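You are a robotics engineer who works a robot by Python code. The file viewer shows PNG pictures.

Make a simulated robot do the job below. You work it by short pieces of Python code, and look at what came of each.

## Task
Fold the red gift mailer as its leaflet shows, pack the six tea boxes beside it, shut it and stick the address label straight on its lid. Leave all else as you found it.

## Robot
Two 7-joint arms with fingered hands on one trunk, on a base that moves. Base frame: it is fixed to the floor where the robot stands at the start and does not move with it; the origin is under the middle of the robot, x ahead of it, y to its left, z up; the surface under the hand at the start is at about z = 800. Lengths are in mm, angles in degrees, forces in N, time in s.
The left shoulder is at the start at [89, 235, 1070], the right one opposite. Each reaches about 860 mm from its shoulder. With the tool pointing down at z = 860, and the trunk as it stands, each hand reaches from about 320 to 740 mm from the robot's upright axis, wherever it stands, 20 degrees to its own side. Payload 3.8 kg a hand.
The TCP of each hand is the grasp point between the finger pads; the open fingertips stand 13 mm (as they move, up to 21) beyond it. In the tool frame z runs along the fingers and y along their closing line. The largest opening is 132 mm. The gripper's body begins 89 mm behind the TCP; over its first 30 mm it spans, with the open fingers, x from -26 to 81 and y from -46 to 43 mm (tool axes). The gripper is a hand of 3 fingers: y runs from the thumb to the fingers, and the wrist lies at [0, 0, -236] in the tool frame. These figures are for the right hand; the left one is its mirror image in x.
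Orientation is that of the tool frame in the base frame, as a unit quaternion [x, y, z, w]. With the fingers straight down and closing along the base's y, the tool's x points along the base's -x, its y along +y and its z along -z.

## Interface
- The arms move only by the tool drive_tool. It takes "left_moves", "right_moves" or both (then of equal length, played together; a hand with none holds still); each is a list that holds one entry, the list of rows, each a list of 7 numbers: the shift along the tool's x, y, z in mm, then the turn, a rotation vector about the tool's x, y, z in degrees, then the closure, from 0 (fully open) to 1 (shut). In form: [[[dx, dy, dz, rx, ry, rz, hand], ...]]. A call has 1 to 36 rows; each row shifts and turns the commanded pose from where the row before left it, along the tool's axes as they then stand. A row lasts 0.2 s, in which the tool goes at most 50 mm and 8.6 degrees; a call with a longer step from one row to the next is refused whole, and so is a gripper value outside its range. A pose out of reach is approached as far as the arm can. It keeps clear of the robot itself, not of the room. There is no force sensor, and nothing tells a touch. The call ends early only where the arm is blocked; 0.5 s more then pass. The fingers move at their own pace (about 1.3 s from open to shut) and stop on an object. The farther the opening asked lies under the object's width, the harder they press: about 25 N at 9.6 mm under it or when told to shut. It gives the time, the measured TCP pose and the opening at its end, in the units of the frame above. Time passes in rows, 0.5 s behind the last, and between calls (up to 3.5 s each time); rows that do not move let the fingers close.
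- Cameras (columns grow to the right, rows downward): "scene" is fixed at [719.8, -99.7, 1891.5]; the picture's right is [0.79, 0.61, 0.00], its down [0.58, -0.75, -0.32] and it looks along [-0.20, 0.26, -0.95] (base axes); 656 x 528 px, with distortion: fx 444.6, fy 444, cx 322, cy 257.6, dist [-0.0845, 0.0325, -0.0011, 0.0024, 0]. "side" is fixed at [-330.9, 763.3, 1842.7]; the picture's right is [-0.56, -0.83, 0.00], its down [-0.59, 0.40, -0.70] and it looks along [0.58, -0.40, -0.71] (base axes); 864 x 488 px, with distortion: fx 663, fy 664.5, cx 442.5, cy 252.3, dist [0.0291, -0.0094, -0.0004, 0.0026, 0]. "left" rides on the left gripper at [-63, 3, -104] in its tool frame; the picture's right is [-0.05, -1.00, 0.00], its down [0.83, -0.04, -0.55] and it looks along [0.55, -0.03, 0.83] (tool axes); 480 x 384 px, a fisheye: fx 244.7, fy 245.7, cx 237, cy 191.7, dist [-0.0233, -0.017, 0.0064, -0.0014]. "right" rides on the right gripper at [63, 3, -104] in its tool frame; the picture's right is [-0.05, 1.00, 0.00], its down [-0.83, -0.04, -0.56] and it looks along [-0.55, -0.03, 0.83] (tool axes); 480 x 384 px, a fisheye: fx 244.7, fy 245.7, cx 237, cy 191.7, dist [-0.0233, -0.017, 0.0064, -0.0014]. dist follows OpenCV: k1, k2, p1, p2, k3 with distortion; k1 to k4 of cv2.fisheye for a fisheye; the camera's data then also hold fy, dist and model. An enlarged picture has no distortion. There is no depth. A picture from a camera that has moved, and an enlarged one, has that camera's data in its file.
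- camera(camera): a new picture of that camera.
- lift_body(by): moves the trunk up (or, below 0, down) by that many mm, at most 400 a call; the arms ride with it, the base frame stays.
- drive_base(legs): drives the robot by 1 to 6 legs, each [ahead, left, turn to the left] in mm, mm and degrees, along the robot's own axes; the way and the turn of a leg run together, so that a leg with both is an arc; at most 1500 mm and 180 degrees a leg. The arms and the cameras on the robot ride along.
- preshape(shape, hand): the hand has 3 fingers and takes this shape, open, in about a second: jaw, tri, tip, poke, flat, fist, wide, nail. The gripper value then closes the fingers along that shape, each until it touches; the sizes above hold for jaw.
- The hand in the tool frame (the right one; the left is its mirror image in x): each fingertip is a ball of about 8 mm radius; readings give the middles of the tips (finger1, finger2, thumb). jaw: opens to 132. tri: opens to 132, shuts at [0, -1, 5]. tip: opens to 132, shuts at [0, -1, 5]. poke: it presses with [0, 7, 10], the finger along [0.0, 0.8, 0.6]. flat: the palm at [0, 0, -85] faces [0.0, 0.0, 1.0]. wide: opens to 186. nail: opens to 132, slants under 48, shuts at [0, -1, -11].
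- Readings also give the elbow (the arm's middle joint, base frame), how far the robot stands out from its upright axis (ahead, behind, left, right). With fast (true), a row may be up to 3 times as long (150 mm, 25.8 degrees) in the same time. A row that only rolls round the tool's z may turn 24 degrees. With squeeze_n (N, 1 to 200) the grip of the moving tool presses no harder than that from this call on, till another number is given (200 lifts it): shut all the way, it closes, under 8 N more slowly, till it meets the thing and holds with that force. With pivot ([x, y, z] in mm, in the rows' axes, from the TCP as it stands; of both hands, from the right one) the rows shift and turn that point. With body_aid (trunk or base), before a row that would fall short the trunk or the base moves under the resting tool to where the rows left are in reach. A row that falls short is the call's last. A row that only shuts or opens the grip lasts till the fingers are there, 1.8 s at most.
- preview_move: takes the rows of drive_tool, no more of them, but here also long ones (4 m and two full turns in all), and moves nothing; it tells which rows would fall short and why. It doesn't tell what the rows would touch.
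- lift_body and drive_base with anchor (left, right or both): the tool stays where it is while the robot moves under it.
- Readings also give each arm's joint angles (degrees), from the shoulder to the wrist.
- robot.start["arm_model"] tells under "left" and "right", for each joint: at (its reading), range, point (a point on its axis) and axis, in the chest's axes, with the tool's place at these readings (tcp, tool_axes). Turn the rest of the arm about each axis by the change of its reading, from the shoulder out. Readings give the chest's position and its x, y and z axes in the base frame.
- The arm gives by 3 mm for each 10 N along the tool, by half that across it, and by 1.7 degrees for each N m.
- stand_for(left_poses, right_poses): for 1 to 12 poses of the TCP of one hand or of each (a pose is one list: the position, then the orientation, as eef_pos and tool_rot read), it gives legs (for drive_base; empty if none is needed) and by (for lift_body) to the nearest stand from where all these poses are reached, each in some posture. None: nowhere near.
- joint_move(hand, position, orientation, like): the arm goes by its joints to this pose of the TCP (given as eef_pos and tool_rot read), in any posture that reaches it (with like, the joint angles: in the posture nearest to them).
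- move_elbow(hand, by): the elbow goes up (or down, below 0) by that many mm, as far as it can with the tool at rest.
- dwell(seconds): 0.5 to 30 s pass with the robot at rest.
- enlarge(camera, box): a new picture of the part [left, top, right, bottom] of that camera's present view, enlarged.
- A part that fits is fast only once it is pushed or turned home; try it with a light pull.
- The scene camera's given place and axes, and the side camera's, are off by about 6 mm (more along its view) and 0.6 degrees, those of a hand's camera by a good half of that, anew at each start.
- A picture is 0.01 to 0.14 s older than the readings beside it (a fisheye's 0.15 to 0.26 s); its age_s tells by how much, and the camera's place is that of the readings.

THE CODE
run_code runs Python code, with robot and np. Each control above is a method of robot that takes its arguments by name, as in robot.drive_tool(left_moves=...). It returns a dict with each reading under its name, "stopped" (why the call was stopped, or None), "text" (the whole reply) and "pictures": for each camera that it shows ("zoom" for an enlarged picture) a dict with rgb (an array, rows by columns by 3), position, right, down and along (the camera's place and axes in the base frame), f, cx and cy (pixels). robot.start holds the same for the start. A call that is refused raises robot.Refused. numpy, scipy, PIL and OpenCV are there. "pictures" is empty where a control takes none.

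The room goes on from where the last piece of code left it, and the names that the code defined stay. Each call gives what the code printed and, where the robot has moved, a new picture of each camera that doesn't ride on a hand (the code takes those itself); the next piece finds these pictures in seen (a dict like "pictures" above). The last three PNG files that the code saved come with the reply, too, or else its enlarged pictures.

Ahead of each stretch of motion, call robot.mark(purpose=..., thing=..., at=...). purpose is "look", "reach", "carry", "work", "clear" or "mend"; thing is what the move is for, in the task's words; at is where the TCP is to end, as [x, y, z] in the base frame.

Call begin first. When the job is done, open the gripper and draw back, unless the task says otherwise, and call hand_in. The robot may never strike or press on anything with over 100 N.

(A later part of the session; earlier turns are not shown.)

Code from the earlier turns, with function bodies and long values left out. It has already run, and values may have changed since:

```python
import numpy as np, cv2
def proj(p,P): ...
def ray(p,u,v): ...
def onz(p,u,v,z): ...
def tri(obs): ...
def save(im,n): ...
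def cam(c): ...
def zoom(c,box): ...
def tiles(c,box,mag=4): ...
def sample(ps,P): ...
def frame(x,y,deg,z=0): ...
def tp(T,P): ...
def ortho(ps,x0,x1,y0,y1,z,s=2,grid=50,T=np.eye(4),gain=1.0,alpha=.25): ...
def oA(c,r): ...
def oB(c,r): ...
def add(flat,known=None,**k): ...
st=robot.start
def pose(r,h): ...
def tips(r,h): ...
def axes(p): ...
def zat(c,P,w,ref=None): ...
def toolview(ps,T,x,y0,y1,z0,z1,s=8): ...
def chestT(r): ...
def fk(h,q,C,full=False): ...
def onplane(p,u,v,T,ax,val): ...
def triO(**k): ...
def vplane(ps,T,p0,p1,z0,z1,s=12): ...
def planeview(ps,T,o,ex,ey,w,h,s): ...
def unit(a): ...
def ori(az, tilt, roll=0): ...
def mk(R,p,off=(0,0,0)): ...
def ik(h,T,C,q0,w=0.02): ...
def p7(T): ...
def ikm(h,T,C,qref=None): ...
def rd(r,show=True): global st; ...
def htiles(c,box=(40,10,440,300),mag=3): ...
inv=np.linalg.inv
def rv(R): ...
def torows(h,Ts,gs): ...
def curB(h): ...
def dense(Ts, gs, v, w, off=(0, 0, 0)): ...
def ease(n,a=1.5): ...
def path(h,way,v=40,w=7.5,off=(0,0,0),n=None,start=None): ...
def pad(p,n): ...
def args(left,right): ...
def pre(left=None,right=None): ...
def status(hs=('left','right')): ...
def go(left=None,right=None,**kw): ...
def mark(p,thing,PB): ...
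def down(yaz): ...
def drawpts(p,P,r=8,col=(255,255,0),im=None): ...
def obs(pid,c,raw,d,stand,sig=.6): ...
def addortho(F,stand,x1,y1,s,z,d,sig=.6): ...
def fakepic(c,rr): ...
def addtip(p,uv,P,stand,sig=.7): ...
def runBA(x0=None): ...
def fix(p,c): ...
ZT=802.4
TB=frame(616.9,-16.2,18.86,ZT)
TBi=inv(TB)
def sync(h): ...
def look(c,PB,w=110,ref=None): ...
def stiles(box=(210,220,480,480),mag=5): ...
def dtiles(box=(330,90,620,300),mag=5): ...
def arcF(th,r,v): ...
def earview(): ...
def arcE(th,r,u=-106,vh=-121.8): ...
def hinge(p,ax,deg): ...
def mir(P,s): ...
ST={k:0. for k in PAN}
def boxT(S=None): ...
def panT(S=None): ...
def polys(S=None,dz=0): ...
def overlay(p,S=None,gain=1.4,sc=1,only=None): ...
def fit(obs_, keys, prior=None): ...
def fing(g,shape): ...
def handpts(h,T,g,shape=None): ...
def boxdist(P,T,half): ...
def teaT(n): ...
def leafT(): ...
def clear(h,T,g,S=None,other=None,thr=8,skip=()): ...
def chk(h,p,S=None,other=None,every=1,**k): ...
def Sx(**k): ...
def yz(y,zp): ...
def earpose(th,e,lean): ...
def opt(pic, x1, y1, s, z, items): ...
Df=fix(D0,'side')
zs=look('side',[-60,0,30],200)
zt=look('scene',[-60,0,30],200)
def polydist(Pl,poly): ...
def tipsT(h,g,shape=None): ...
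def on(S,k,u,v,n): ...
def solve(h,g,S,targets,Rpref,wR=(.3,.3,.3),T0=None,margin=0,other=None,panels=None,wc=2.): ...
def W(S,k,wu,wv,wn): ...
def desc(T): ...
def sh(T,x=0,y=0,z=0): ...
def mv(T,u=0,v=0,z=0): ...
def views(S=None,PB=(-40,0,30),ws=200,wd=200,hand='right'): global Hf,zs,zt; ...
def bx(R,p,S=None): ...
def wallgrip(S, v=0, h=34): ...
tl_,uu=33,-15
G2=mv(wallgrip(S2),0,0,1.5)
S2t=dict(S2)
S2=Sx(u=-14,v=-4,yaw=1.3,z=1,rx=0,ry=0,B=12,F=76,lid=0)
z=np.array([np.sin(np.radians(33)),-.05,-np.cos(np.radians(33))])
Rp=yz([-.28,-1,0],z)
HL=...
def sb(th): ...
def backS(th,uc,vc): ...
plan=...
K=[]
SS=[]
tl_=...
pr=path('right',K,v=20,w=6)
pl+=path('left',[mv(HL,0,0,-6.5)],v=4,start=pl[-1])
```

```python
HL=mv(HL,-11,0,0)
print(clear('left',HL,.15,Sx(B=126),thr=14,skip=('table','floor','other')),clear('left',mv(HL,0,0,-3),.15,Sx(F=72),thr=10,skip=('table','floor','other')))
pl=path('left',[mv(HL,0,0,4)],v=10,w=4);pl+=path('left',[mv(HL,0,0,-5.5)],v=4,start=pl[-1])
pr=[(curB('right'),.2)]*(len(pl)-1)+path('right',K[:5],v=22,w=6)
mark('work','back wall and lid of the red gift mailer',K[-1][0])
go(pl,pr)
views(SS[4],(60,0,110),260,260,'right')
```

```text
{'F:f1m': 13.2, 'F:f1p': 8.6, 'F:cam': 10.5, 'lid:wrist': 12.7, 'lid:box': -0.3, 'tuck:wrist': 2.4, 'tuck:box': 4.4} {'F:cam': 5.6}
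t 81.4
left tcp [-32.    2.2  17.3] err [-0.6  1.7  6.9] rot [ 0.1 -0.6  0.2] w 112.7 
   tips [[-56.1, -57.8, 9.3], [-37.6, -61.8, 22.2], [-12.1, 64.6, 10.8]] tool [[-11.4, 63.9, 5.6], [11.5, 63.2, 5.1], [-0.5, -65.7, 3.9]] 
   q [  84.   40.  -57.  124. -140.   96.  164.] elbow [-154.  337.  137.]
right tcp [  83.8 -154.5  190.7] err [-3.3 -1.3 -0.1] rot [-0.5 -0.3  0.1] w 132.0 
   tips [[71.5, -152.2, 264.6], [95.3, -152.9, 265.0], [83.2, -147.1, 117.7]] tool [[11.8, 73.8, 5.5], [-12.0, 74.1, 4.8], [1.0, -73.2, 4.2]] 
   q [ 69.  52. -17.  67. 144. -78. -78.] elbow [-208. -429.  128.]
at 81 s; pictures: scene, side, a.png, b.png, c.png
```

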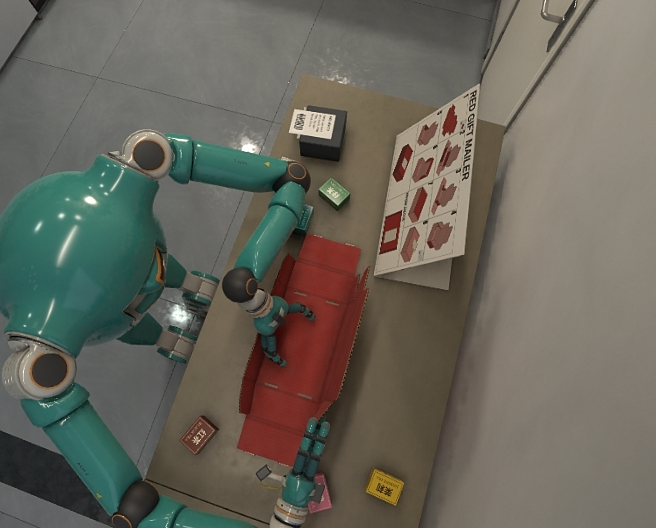

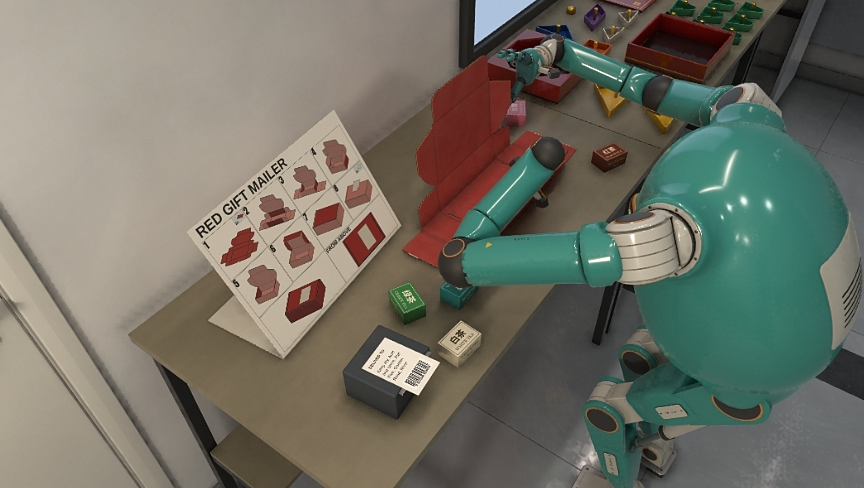

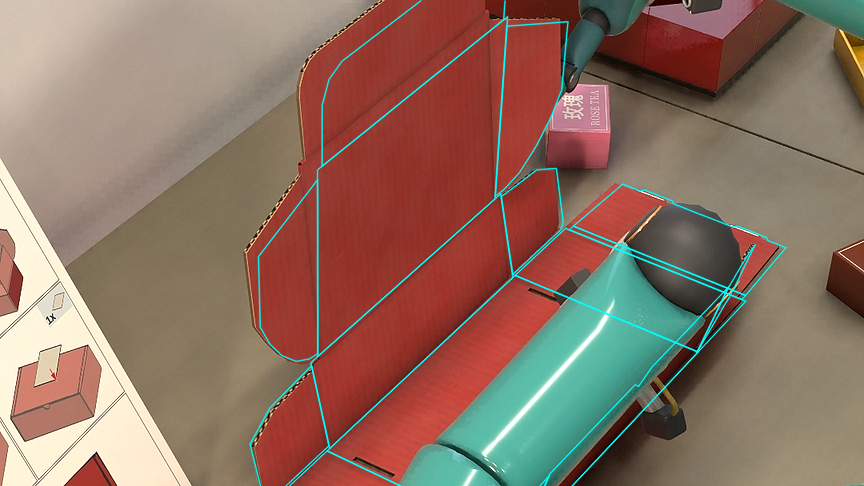

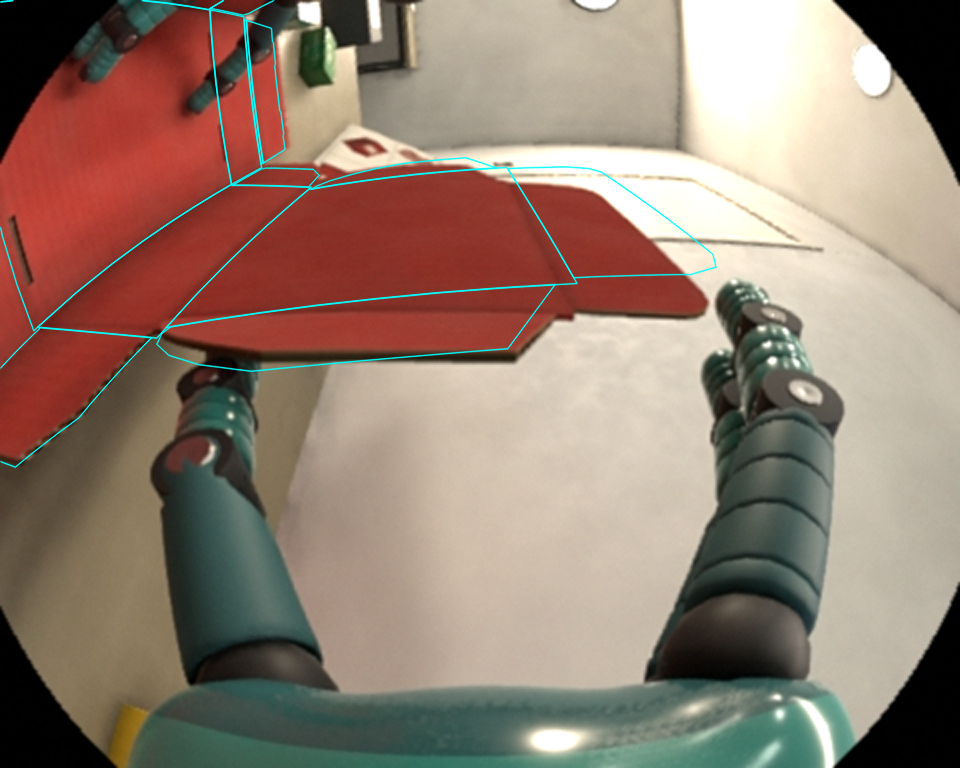

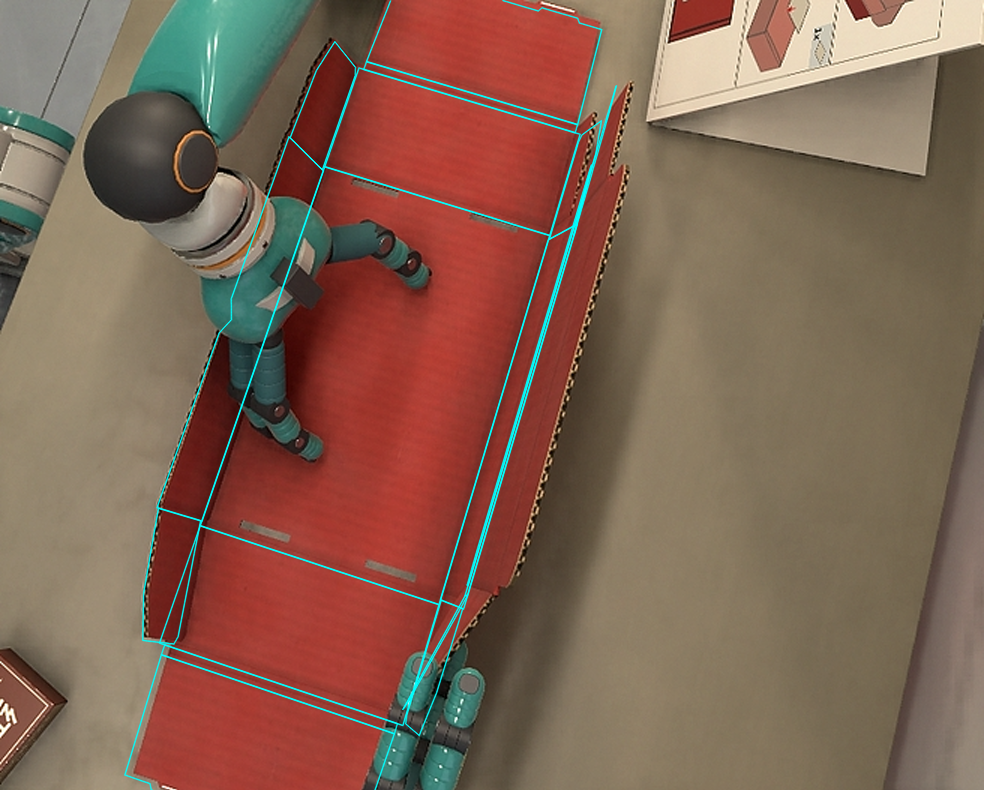

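```python
for n,uv in dict(t1a=(612,116),t1b=(595,90),t1c=(646,86),t2a=(667,131),t2b=(642,104),t2c=(688,101),hexa=(571,101),hexb=(485,80),redsq=(703,81)).items(): print(n,tp(TBi,onz(Df,*uv,ZT)).round())
C=chestT(st)
def arm(h,p,C=None):
    C=chestT(st) if C is None else C;q=np.array(st[h+'_joint angles']);out=[]
    for T,g in p:
        q,e=ik(h,TB@T,C,q,w=.05);out.append((q.round(),tp(TBi,fk(h,q,C,True)[1][3]).round(),round(e,1)))
    return out
for o in arm('right',K[5:]): print(o)
save(zoom('side',[560,30,760,150])['rgb'],'a')
```

```text
t1a [ -80. -468.    0.]
t1b [  19. -557.    0.]
t1c [ -89. -662.    0.]
t2a [-228. -490.    0.]
t2b [-120. -570.    0.]
t2c [-216. -658.    0.]
hexa [  47. -467.    0.]
hexb [ 304. -416.    0.]
redsq [-209. -782.    0.]
(array([ 68.,  53., -18.,  71., 144., -80., -76.]), array([-215., -435.,  132.]), np.float64(0.0))
(array([ 71.,  55., -22.,  76., 139., -79., -73.]), array([-209., -437.,  145.]), np.float64(0.0))
(array([ 75.,  55., -28.,  80., 130., -78., -68.]), array([-196., -432.,  162.]), np.float64(0.0))
(array([ 79.,  56., -33.,  83., 124., -77., -64.]), array([-188., -428.,  176.]), np.float64(0.0))
(array([ 81.,  57., -36.,  86., 119., -77., -60.]), array([-184., -427.,  185.]), np.float64(0.0))
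at 81 s; pictures: a.png
```

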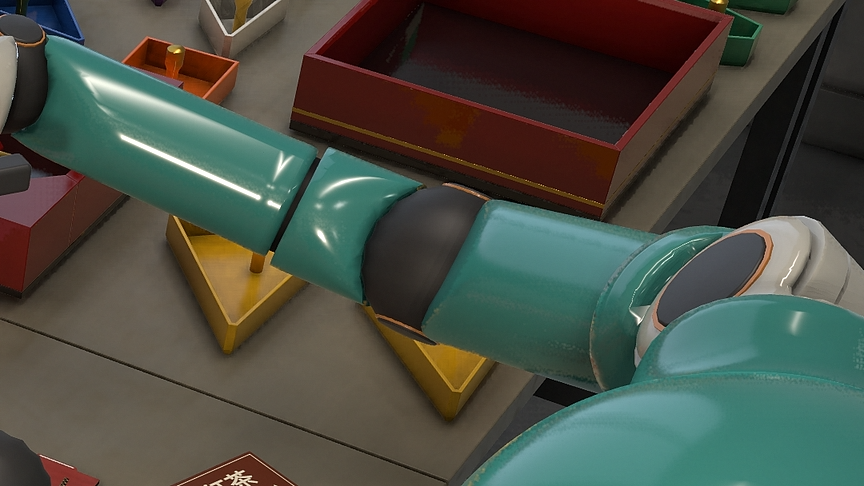

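```python
pr=path('right',K[5:],v=18,w=6)
go(None,pr)
views(SS[-1],(0,0,110),260,260,'right')
```

```text
t 84.0
left tcp [-31.2   2.3  17.2] err [0.2 1.8 6.8] rot [ 0.2 -0.4 -0. ] w 112.1 
   tips [[-56.9, -59.4, 8.3], [-37.1, -61.7, 22.0], [-10.8, 62.9, 11.4]] tool [[-12.5, 66.0, 6.0], [11.5, 63.2, 5.1], [0.5, -64.1, 3.9]] 
   q [  84.   40.  -57.  124. -140.   96.  163.] elbow [-153.  337.  143.]
right tcp [ 22.6 -73.7 122.5] err [-2.8  2.4  2.6] rot [-0.2 -0.8  0.1] w 99.7 
   tips [[3.5, -39.3, 166.0], [26.8, -35.6, 166.4], [29.2, -110.1, 66.5]] tool [[12.2, 57.1, 5.1], [-11.4, 56.9, 4.7], [0.6, -67.1, 2.2]] 
   q [ 81.  57. -36.  87. 119. -76. -60.] elbow [-184. -427.  185.]
at 84 s; pictures: scene, side, a.png, b.png, c.png
```

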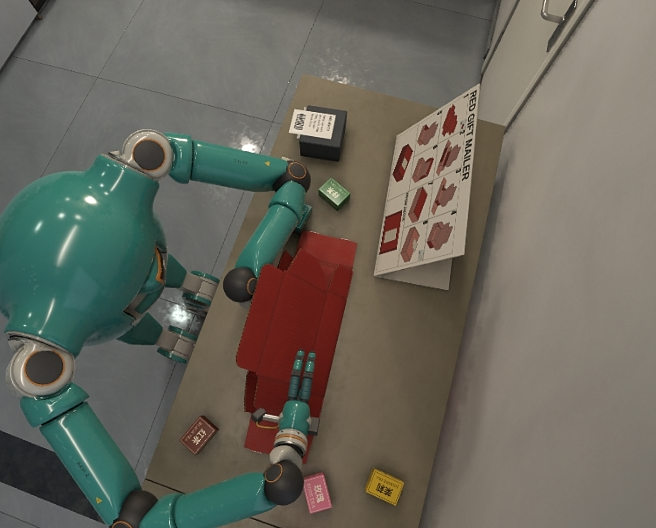

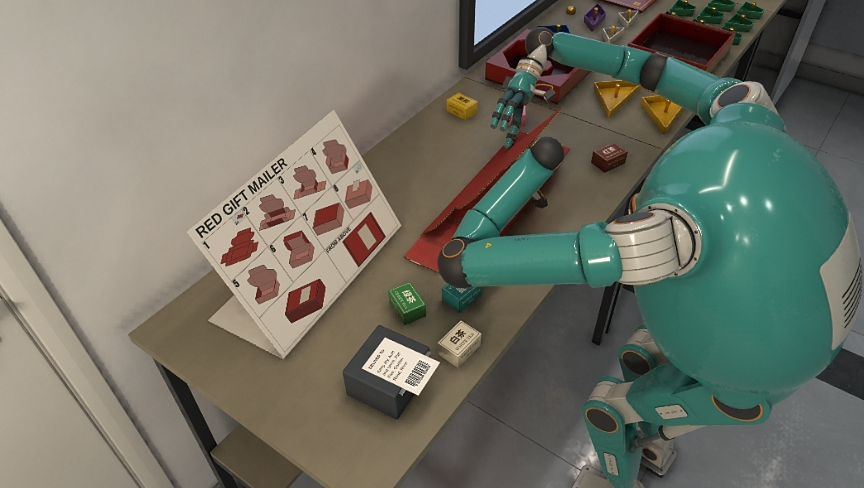

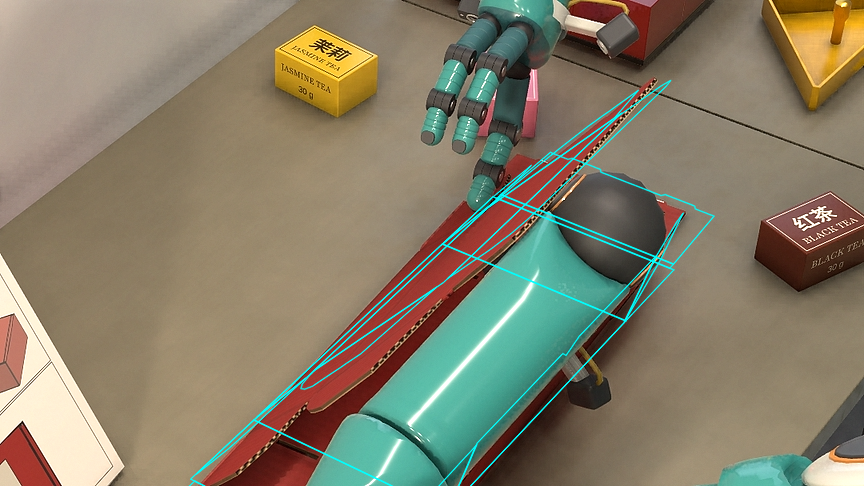

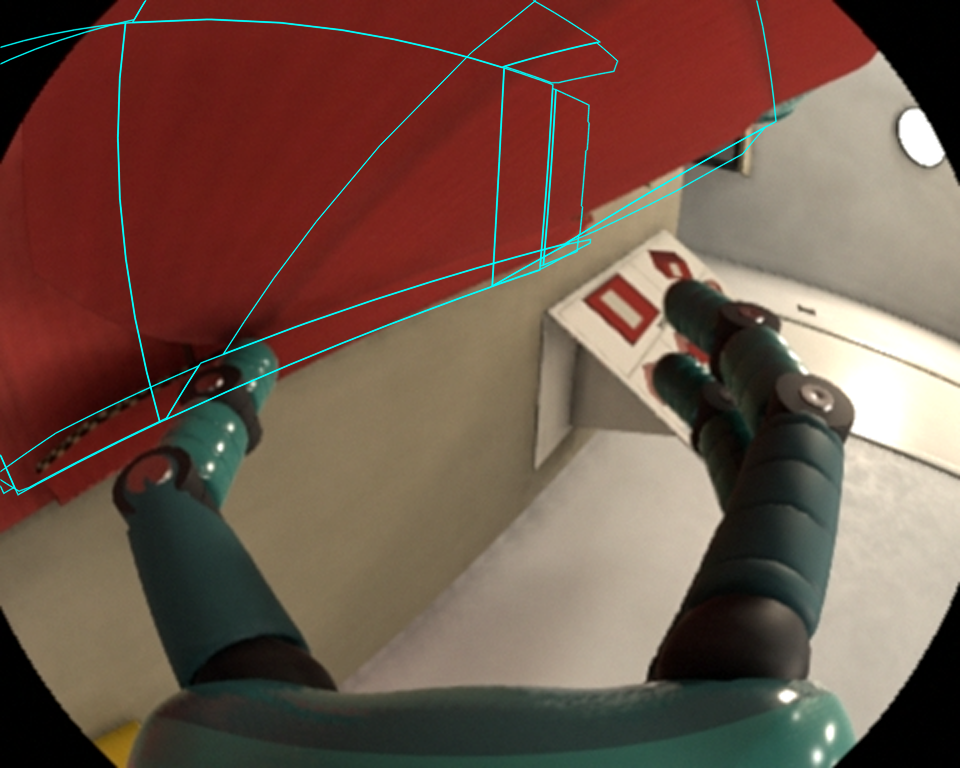

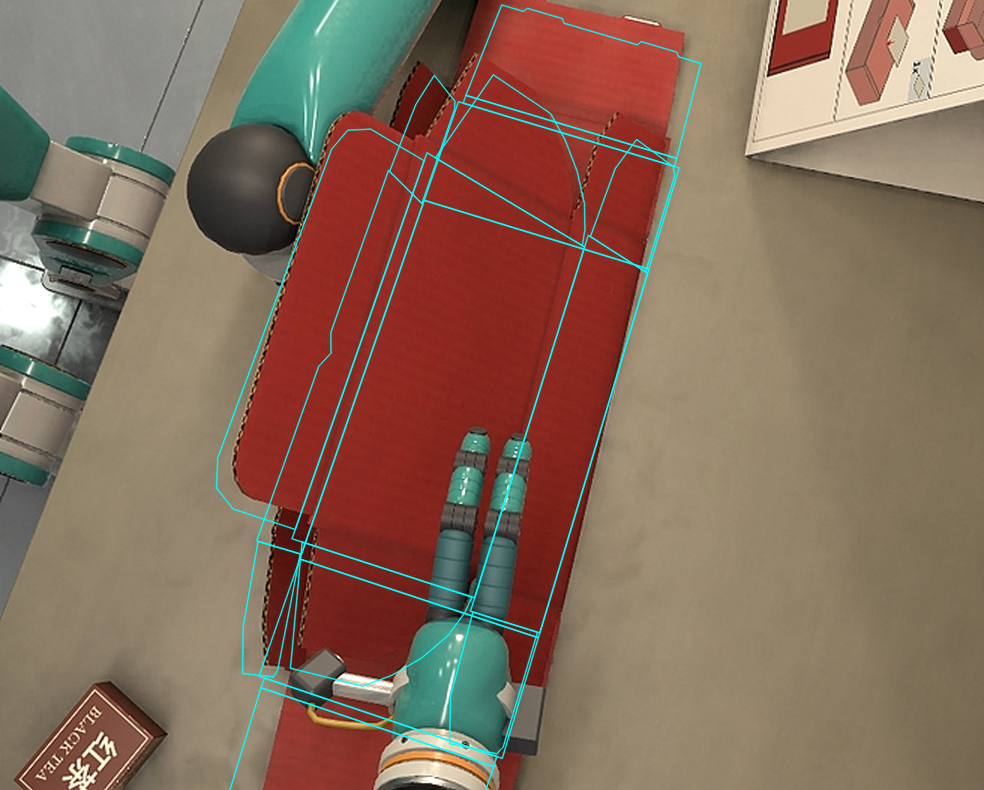

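```python
k=1/1.5
ST.update(B=126,lid=0,dR=0)
fit([(zt,'IL',(73.3,274.3),(685*k,33*k)),(zt,'IL',(42,276),(643*k,19*k)),(zt,'dL',(277,175.5),(477*k,54*k)),(zt,'eBL',(134,195),(617*k,113*k)),(zt,'lid',(306.6,-112.2),(313*k,526*k)),(zt,'eFL',(-133.6,195),(418*k,63*k)),(zs,'IR',(-73.3,-274.3),(686,210)),(zs,'IR',(73.3,-274.3),(520,156))],['u','v','yaw','B','lid'])
save(overlay(zt,sc=1.5),'a');save(overlay(look('scene',[-40,260,10],130),sc=1.2),'b');save(overlay(zs),'c')
```

```text
{'u': -13.2, 'v': 8.9, 'yaw': 5.1, 'B': 134.3, 'lid': -9.0} res [-1.   0.5 -1.5  1.8  0.9  0.6 -0.2 -0.4 -0.7 -0.1  1.5 -1.2  0.1  1.9 -1.5 -0.7]
at 84 s; pictures: a.png, b.png, c.png
```

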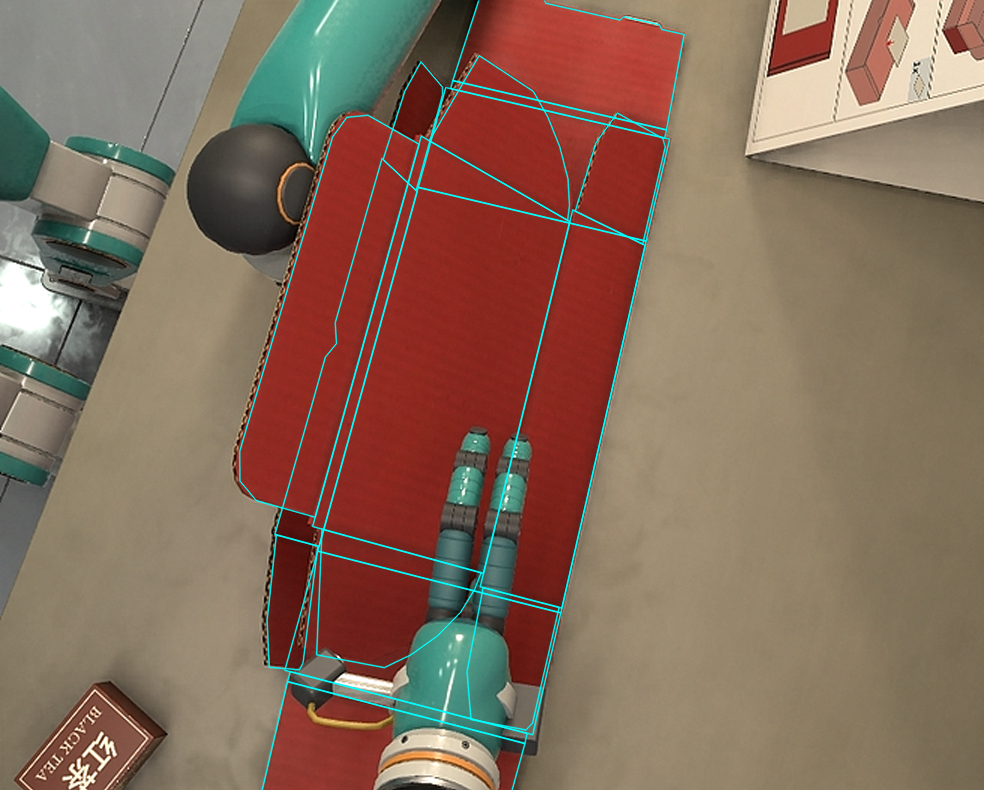

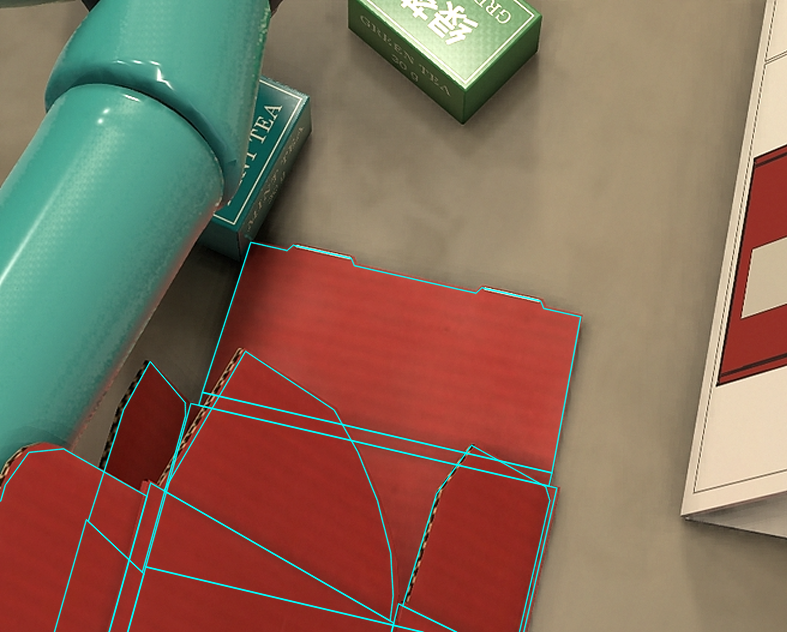

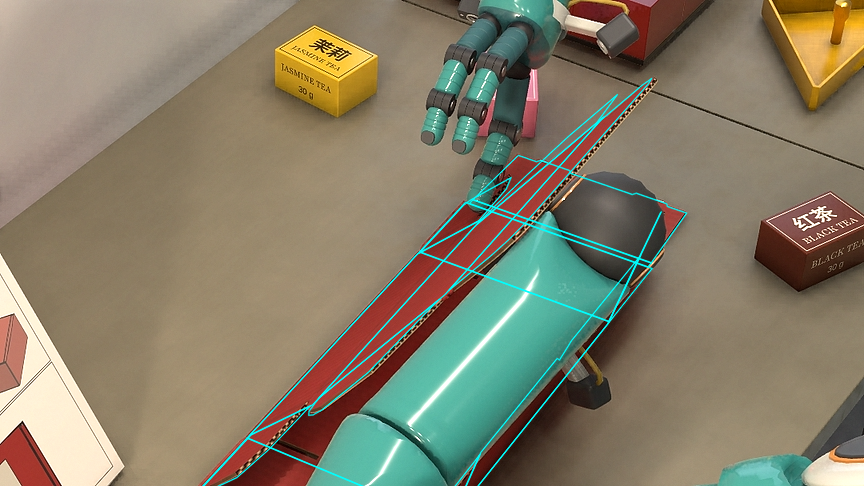

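```python
c=curB('right');TH2=tipsT('right',.25)['th']
p0=tp(inv(panT()['B']),tp(c,TH2));print(p0)
K=[];SS=[]
for th,az,tl_,ro,out in ((122,100,55,10,0),(108,100,55,22,0),(95,100,55,32,0),(86,100,53,36,6)):
    S=Sx(B=th,lid=0);P=tp(panT(S)['B'],p0+[0,-out,-out-(134-th)*.1])
    K.append((mk(ori(az,tl_,ro),P,TH2),.25));SS.append(S);print(desc(K[-1][0]),tp(K[-1][0],tipsT('right',.25)['f1']).round())
chk('right',K,SS,thr=10,skip=('other',))
```

```text
[ 161.3 -117.3  -14.8]
tcp [ 52. -73. 128.] tilt 55 toward 100 yaz 83 [ 44. -36. 174.]
tcp [ 85. -71. 131.] tilt 55 toward 100 yaz 65 [ 89. -33. 176.]
tcp [114. -71. 127.] tilt 55 toward 100 yaz 53 [128. -32. 170.]
tcp [138. -74. 121.] tilt 53 toward 100 yaz 50 [155. -34. 161.]
0 {'B:thtip': 8.4, 'lid:thtip': 6.7, 'dR:thtip': 5.8, 'dR:thd': 7.2}
1 {'B:thtip': 9.6, 'lid:thtip': 8.0, 'dR:thtip': 7.2, 'dR:thd': 7.9, 'dR:thm': 9.8}
2 {'lid:thtip': 9.3, 'dR:thtip': 8.5, 'dR:thd': 8.5, 'dR:thm': 8.3, 'dR:cam': 2.6}
3 {'dR:cam': 0.7}
at 84 s; pictures: none, as the robot has not moved
```

```python
K=[];SS=[]
for th,az,tl_,ro,out in ((122,100,55,5,0),(108,100,55,13,0),(95,100,55,18,0),(86,100,53,18,8)):
    S=Sx(B=th,lid=0,dR=5);P=tp(panT(S)['B'],p0+[0,-out,-out-(134-th)*.05])
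    K.append((mk(ori(az,tl_,ro),P,TH2),.25));SS.append(S)
chk('right',K,SS,thr=10,skip=('other','thtip','thd'))
ST.update(B=87,lid=0,dR=5)
def bR(R): return boxT()[:3,:3]@R
def earplan(h,k,es,lean,g=.36,hh=48,l0=56,l1=50,other=None,S0_=None,dig='f'):
    s=1 if k[2]=='L' else -1;su=1 if k[1]=='B' else -1;K=[];SS=[];T0=None
    for e in es:
        S=dict(S0_ or ST);S[k]=e;az,tl_,ro=lean(e);Rp=bR(ori(az,tl_,ro));l=np.interp(e,[0,140],[l0,l1])
        P=on(S,k,su*(79.8+hh),s*(120.2+l),-9);T0=mk(Rp,on(S,k,su*(79.8+hh),s*(120.2+l),-24),tipsT(h,g)[dig])
        T0=solve(h,g,S,[(dig,P,W(S,k,1,1,.12))],Rp,wR=(2,2,2),T0=T0,margin=.2,other=other,panels=[k]);K.append((T0,g));SS.append(S)
    return K,SS
HL=bx(down(266),[0,38,13.6])
es=[0,15,35,55,75,95,115,128,141]
KB,SB=earplan('right','eBR',es,lambda e:(np.interp(e,[0,60,140],[90,70,45]),np.interp(e,[0,140],[14,14]),np.interp(e,[0,60,140],[0,-20,-45])),other=(HL,.15))
for (T,g),e in zip(KB,es): print(e,desc(T))
chk('right',KB,SB,[(HL,.15)],thr=12,skip=('eBR',))
pr=path('right',K,v=22,w=7)
n0=len(pr)
E0=mv(KB[0][0],10,0,0)
pr+=path('right',[(mk(ori(97,35,8),[140,-185,95]),.33),(E0,.36)],v=32,start=pr[-1])
chk('right',pr[n0:],thr=8,skip=('other',))
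pl=[(curB('left'),.15)]*n0+path('left',[mv(curB('left'),2,2,24),mv(HL,0,0,16)],v=25,w=7.5)
pl+=path('left',[mv(HL,0,0,-8.5)],v=7,start=pl[-1])
chk('left',pl[n0:],thr=8,skip=('other','table','floor'))
print(robot.preview_move(**args(pl,pr))['text'][:300],len(pl),len(pr))
```

```text
1 {'dR:cam': 5.5}
2 {'dR:thm': 9.1, 'dR:cam': -0.9}
3 {'dR:cam': 4.2}
0 tcp [ 113. -207.   40.] tilt 14 toward 95 yaz 95
15 tcp [  97. -212.   41.] tilt 14 toward 90 yaz 95
35 tcp [  75. -212.   42.] tilt 14 toward 83 yaz 95
55 tcp [  54. -202.   44.] tilt 14 toward 77 yaz 96
75 tcp [  39. -185.   45.] tilt 14 toward 70 yaz 96
95 tcp [  32. -165.   46.] tilt 14 toward 64 yaz 96
115 tcp [  31. -151.   46.] tilt 14 toward 58 yaz 96
128 tcp [  32. -141.   47.] tilt 14 toward 54 yaz 96
141 tcp [  35. -132.   47.] tilt 14 toward 50 yaz 96
0 {'rose:thtip': 1.7, 'rose:thd': -2.7, 'rose:thm': 1.2}
1 {'rose:thtip': 6.2, 'rose:thd': 1.7, 'rose:thm': 3.9}
2 {'dR:f2p': 10.8}
0 {'dR:cam': 4.2}
6 {'rose:thtip': 3.8, 'rose:thd': 4.6}
7 {'rose:thtip': -2.9, 'rose:thd': -5.4, 'rose:thm': 5.1}
8 {'rose:thtip': -3.7, 'rose:thd': -8.3, 'rose:thm': 1.0}
every row is in reach
left fingertips at the last pose, as now bent (base frame): [[596.0, -42.0, 802.0], [618.0, -32.0, 802.0], [563.0, 84.0, 803.0]]
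right fingertips at the last pose, as now bent (base frame): [[764.0, -127.0, 850.0], [786.0, -117.0, 850.0], [824.0, -231.0, 823.0]] 19 15
at 84 s; pictures: scene, side
```

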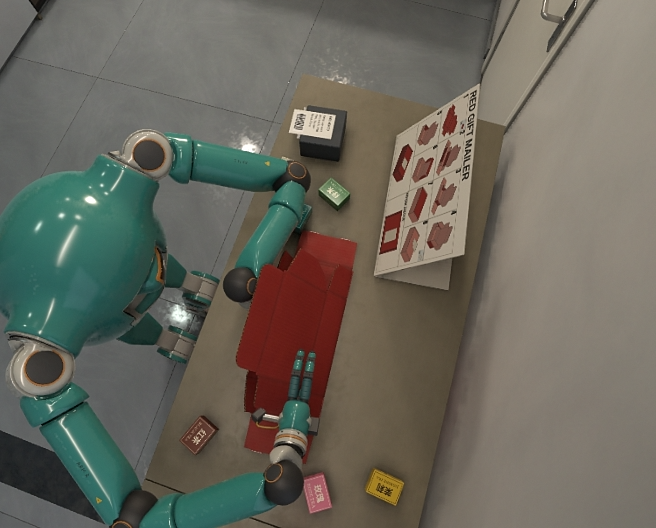

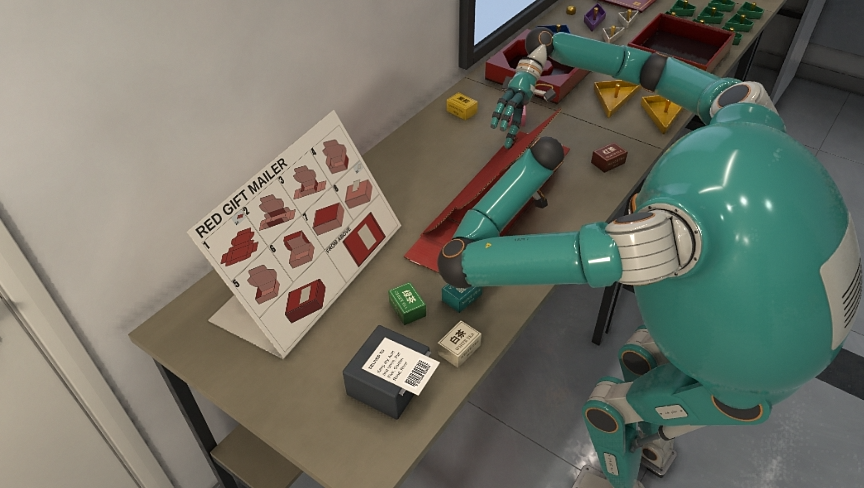

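```python
best=[]
for tl1 in (55,65,75):
  for ro1 in (10,20,30,40):
    for az1 in (100,108):
      m=99;KK=[]
      for th in (128,122,115,108,101,95,90,86):
        x=(134-th)/48;S=Sx(B=th,lid=0,dR=5);out=max(0,95-th)*.9
        P=tp(panT(S)['B'],p0+[0,-out,-out-(134-th)*.05]);T=mk(ori(100+(az1-100)*x,55+(tl1-55)*min(1,x*1.3),ro1*min(1,x*1.3)),P,TH2);KK.append((T,.25))
        o=clear('right',T,.25,S,thr=30,skip=('other','thtip','thd','thm'));m=min([m]+list(o.values()))
      best.append((m,tl1,ro1,az1,np.linalg.norm(tp(T,[0,0,-236])-[-431,-235,268]).round(),KK))
best.sort(key=lambda b:-b[0]);print([b[:5] for b in best[:8]])
```

```text
[(23.3, 75, 40, 108, np.float64(652.0)), (23.2, 75, 30, 108, np.float64(643.0)), (19.0, 75, 20, 108, np.float64(634.0)), (18.7, 75, 40, 100, np.float64(625.0)), (17.6, 75, 30, 100, np.float64(616.0)), (15.4, 65, 40, 108, np.float64(640.0)), (13.5, 75, 20, 100, np.float64(607.0)), (12.7, 75, 10, 100, np.float64(597.0))]
at 84 s; pictures: none, as the robot has not moved
```

```python
KK=[b for b in best if b[1:4]==(75,10,100)][0][5]
es=[0,15,35,55,75,95,115,128,141]
KB,SB=earplan('right','eBR',es,lambda e:(np.interp(e,[0,60,140],[90,60,45]),np.interp(e,[0,40,140],[3,9,14]),np.interp(e,[0,60,140],[0,-30,-45])),other=(HL,.15),hh=51,l0=52,l1=50)
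chk('right',KB,SB,[(HL,.15)],thr=10,skip=('eBR',))
pr=path('right',KK,v=24,w=7);n0=len(pr)
E0=mv(KB[0][0],12,0,0)
pr+=path('right',[(mk(ori(97,48,8),[135,-175,118]),.33),(mv(E0,6,0,25),.36),(E0,.36)],v=32,start=pr[-1])
chk('right',pr[n0:],thr=8,skip=('other',))
pl=[(curB('left'),.15)]*n0+path('left',[mv(curB('left'),2,2,24),mv(HL,0,0,16)],v=25,w=7.5)
pl+=path('left',[mv(HL,0,0,-8.5)],v=7,start=pl[-1])
r=robot.preview_move(**args(pl,pr));print(r['text'][:200],len(pl),len(pr))
if r['text'].startswith('every'):
    mark('reach','right back ear of the red gift mailer',E0)
    go(pl,pr);views(None,(20,0,90),260,260,'right')
```

```text
0 {'dR:f1m': 6.1, 'dR:f1p': 2.8, 'rose:thtip': 7.7}
1 {'dR:f1m': 7.0, 'dR:f1p': 2.6, 'rose:thtip': 8.5}
2 {'dR:f2m': 6.5, 'dR:f2p': 2.3}
11 {'rose:thtip': 4.8}
every row is in reach
left fingertips at the last pose, as now bent (base frame): [[596.0, -42.0, 802.0], [618.0, -32.0, 802.0], [563.0, 84.0, 803.0]]
right fingertips at the last pose, as now bent (b 19 18
t 89.0
left tcp [-16.2  46.9  12.7] err [0.4 0.1 6.6] rot [-0.3 -0.2 -0.6] w 110.8 
   tips [[-27.3, -17.5, 7.8], [-3.3, -17.4, 8.1], [-17.7, 112.8, 8.8]] tool [[-11.6, 64.2, 5.2], [12.4, 64.3, 4.9], [-0.9, -66.0, 3.6]] 
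   q [  94.   40.  -55.   97. -104.  102.  164.] elbow [-128.  319.  192.]
right tcp [ 121.8 -204.8   52.9] err [-2.7 -0.8  0.3] rot [ 0.4 -0.2 -0. ] w 85.6 
   tips [[104.7, -155.4, 50.8], [128.7, -154.1, 51.0], [126.2, -255.2, 44.3]] tool [[12.8, 50.5, 5.0], [-11.3, 49.7, 4.9], [0.1, -51.0, 5.6]] 
   q [104.  52. -62.  65.  87. -94. -59.] elbow [-134. -365.  262.]
at 89 s; pictures: scene, side, a.png, b.png, c.png
```

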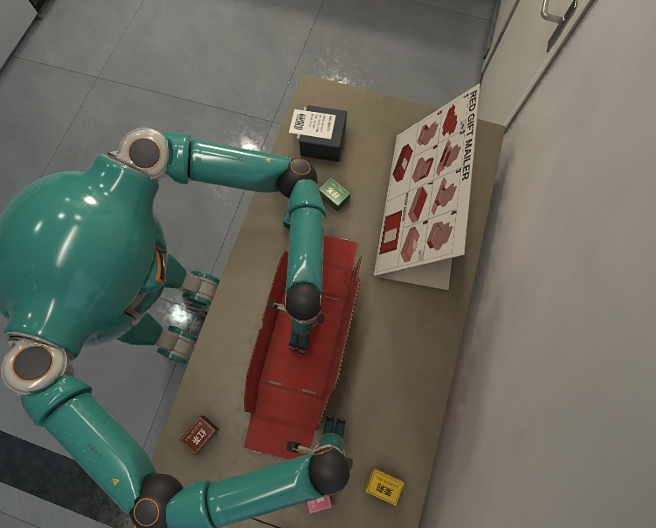

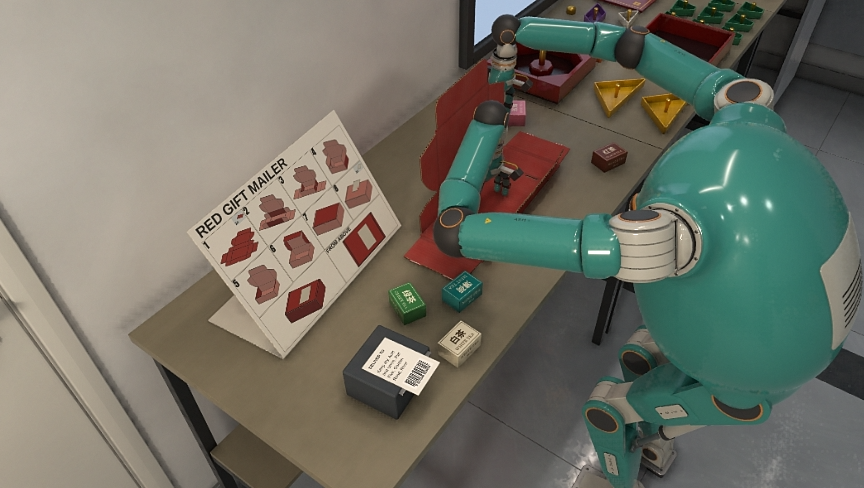

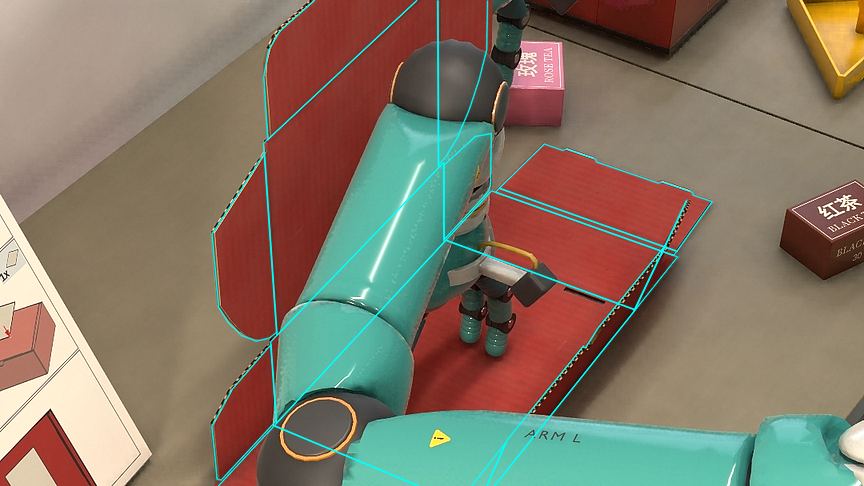

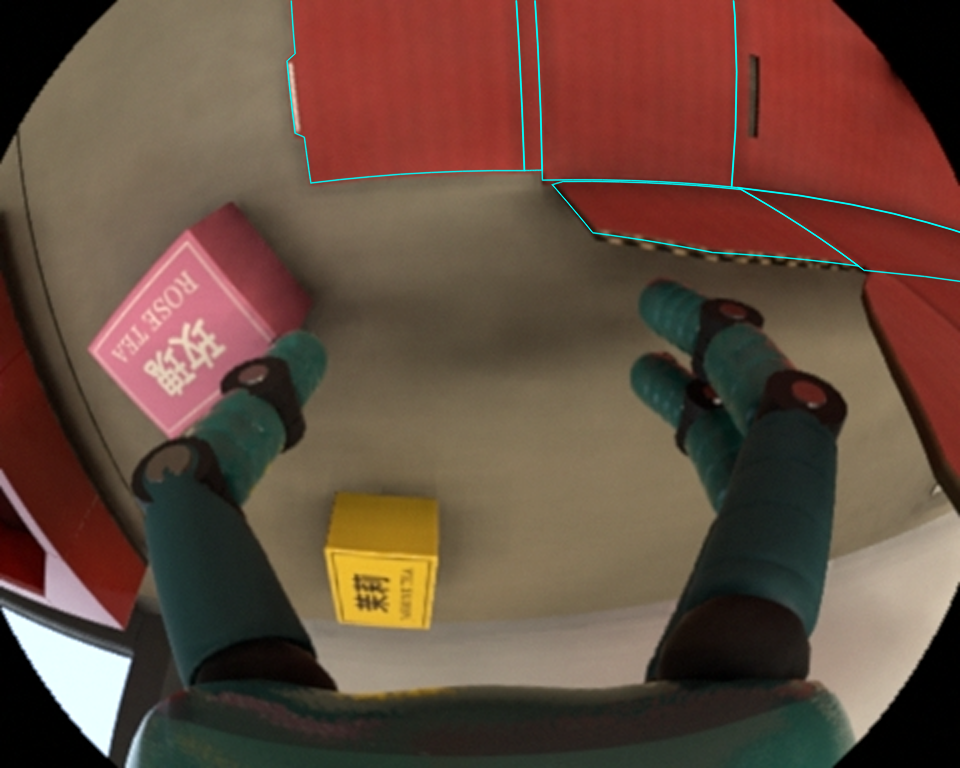

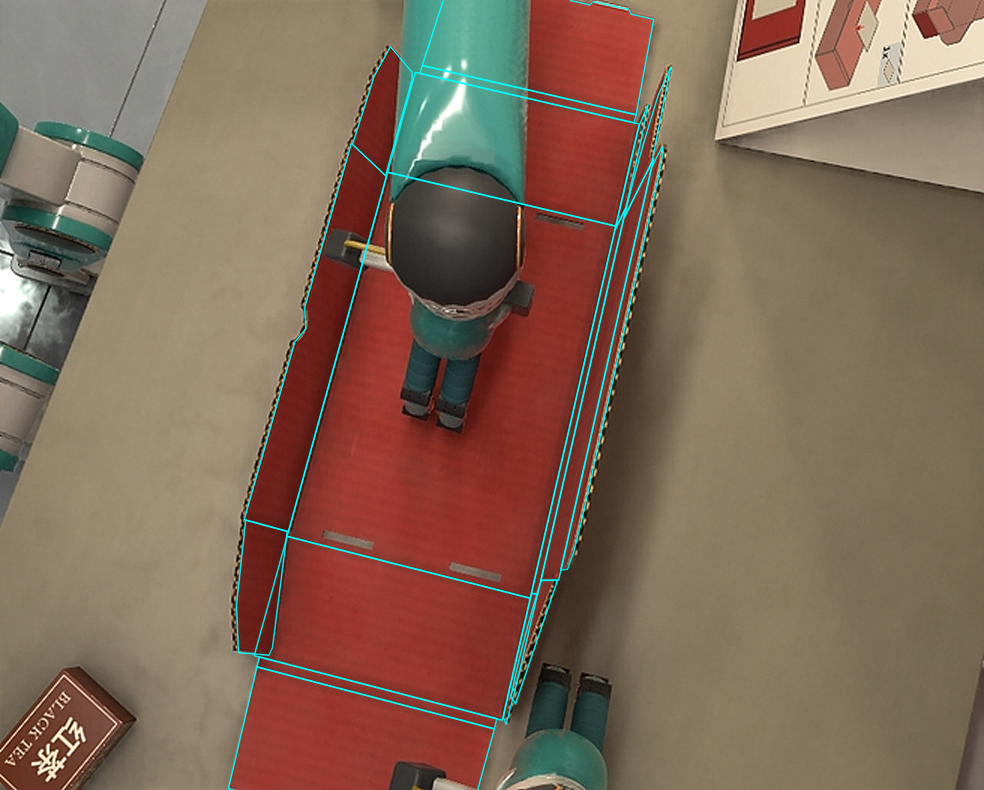

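```python
es=[0,15,35,55,75,95,115,130,143]
KB,SB=earplan('right','eBR',es,lambda e:(np.interp(e,[0,60,140],[90,60,45]),np.interp(e,[0,40,140],[3,10,14]),np.interp(e,[0,60,140],[0,-30,-45])),other=(HL,.15),hh=52,l0=55,l1=52)
chk('right',KB,SB,[(HL,.15)],thr=8,skip=('eBR',))
pr=path('right',KB,v=17,w=7)
mark('work','right back ear of the red gift mailer',KB[-1][0])
go(None,pr)
views(SB[-1],(20,-80,50),160,160,'right')
```

```text
0 {'dR:f1m': 7.3, 'dR:f1p': 3.7, 'rose:thtip': 7.0}
1 {'dR:f1p': 4.7, 'rose:thtip': 7.2}
2 {'dR:f2p': 4.4}
t 91.7
left tcp [-14.9  48.1  13.9] err [1.6 1.3 7.8] rot [-1.1 -0.4  0.2] w 102.1 
   tips [[-25.8, -14.0, 9.2], [-1.2, -2.7, 8.9], [-17.3, 114.0, 9.0]] tool [[-12.3, 61.8, 5.8], [12.6, 51.0, 6.1], [-0.9, -66.0, 3.6]] 
   q [  94.   40.  -55.   97. -104.  101.  164.] elbow [-131.  325.  190.]
right tcp [  32.4 -135.1   48.1] err [-2.3 -6.5 -3.1] rot [ 0.4 -0.1  0.1] w 86.8 
   tips [[16.0, -82.3, 51.2], [39.1, -84.7, 54.2], [38.4, -184.0, 33.6]] tool [[11.7, 53.9, 4.6], [-11.3, 49.7, 4.9], [0.1, -51.0, 5.6]] 
   q [ 95.  62. -57. 103.  84. -82. -33.] elbow [-166. -426.  245.]
at 93 s; pictures: scene, side, a.png, b.png, c.png
```

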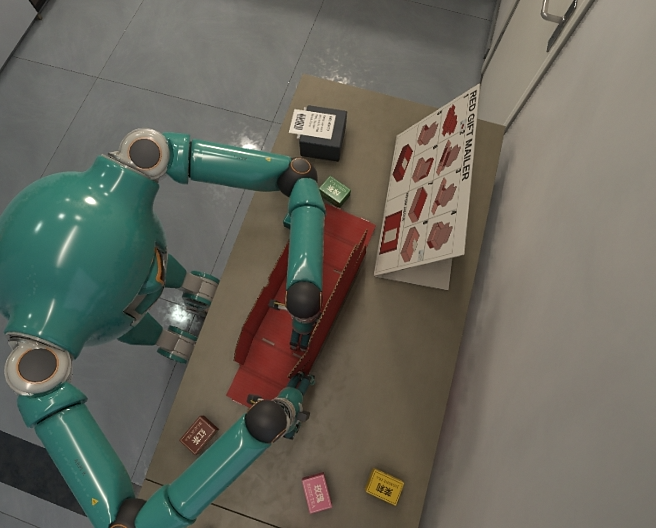

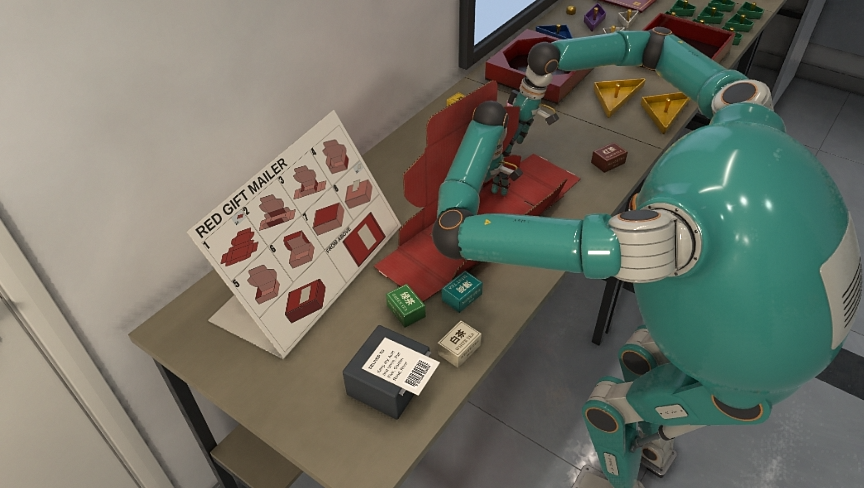

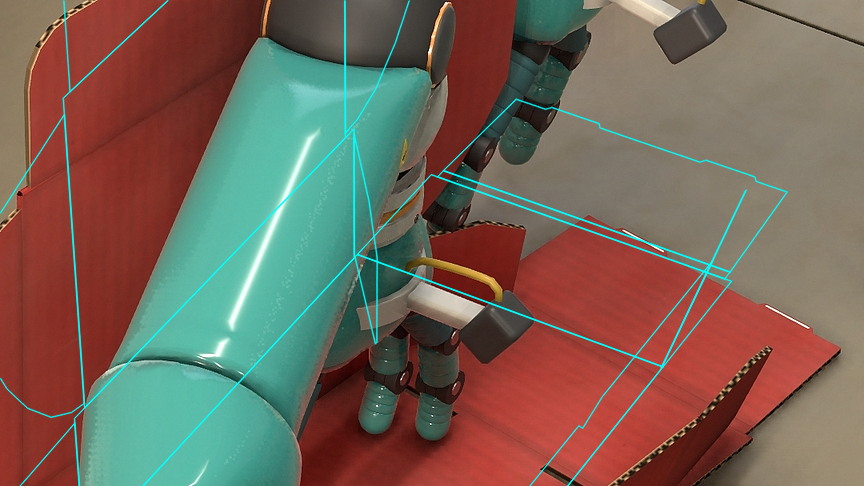

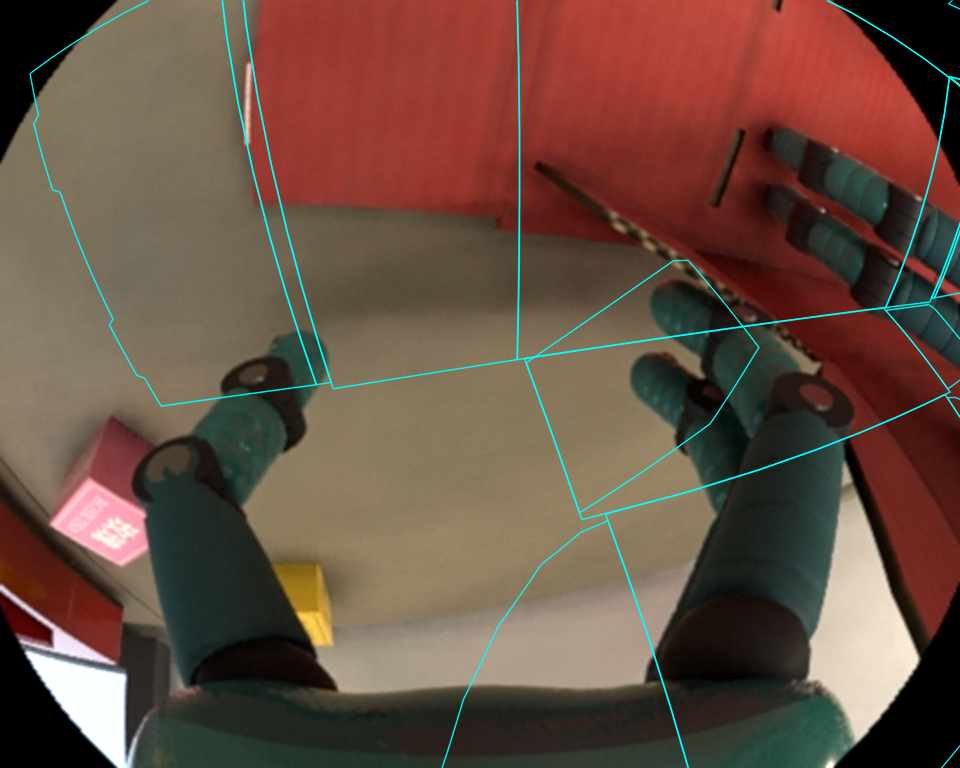

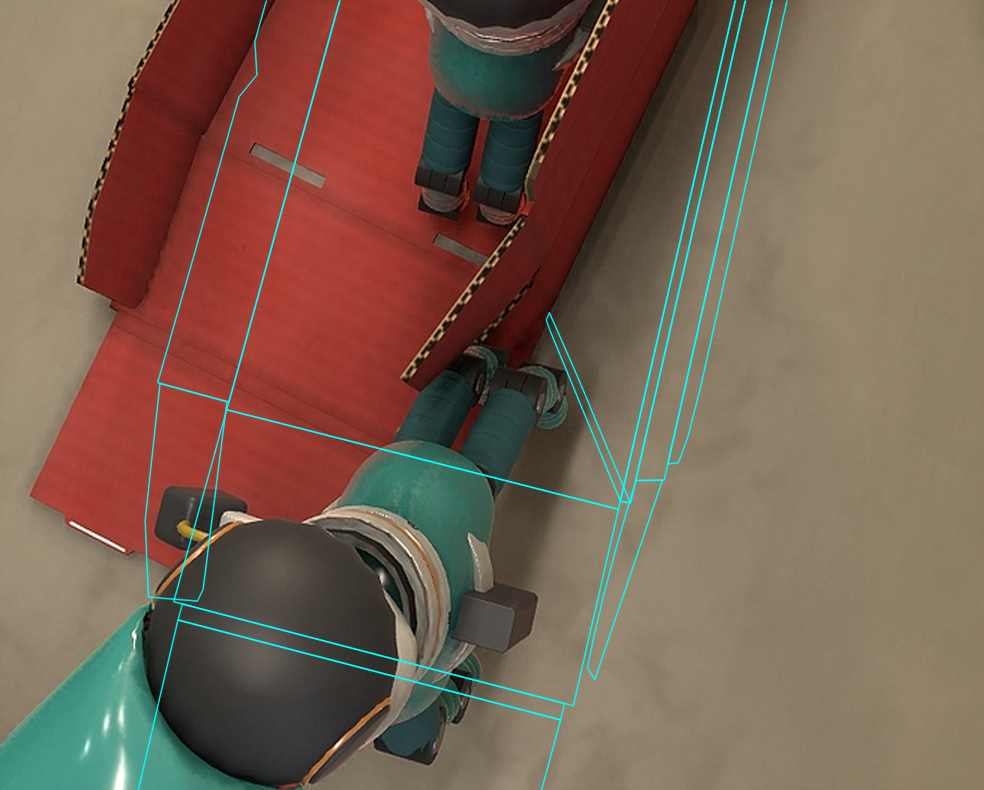

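```python
TS=stiles((200,150,480,480));TD=dtiles((330,60,620,350))
save(ortho(TS,-220,240,-300,520,1,1.6,grid=20,T=TB,gain=1.4,alpha=.12),'a')
save(np.clip(look('side',[0,290,30],170)['rgb']*1.4,0,255).astype(np.uint8),'b')
Rn=cam('right');Ln=cam('left')
save(np.clip(np.hstack([cv2.resize(zat('right',tp(TB,[0,-100,20]),130,Rn)['rgb'],(768,768)),cv2.resize(Ln['rgb'],None,fx=2,fy=2,interpolation=cv2.INTER_CUBIC)])*1.6,0,255).astype(np.uint8),'c')
```

```text
at 93 s; pictures: a.png, b.png, c.png
```

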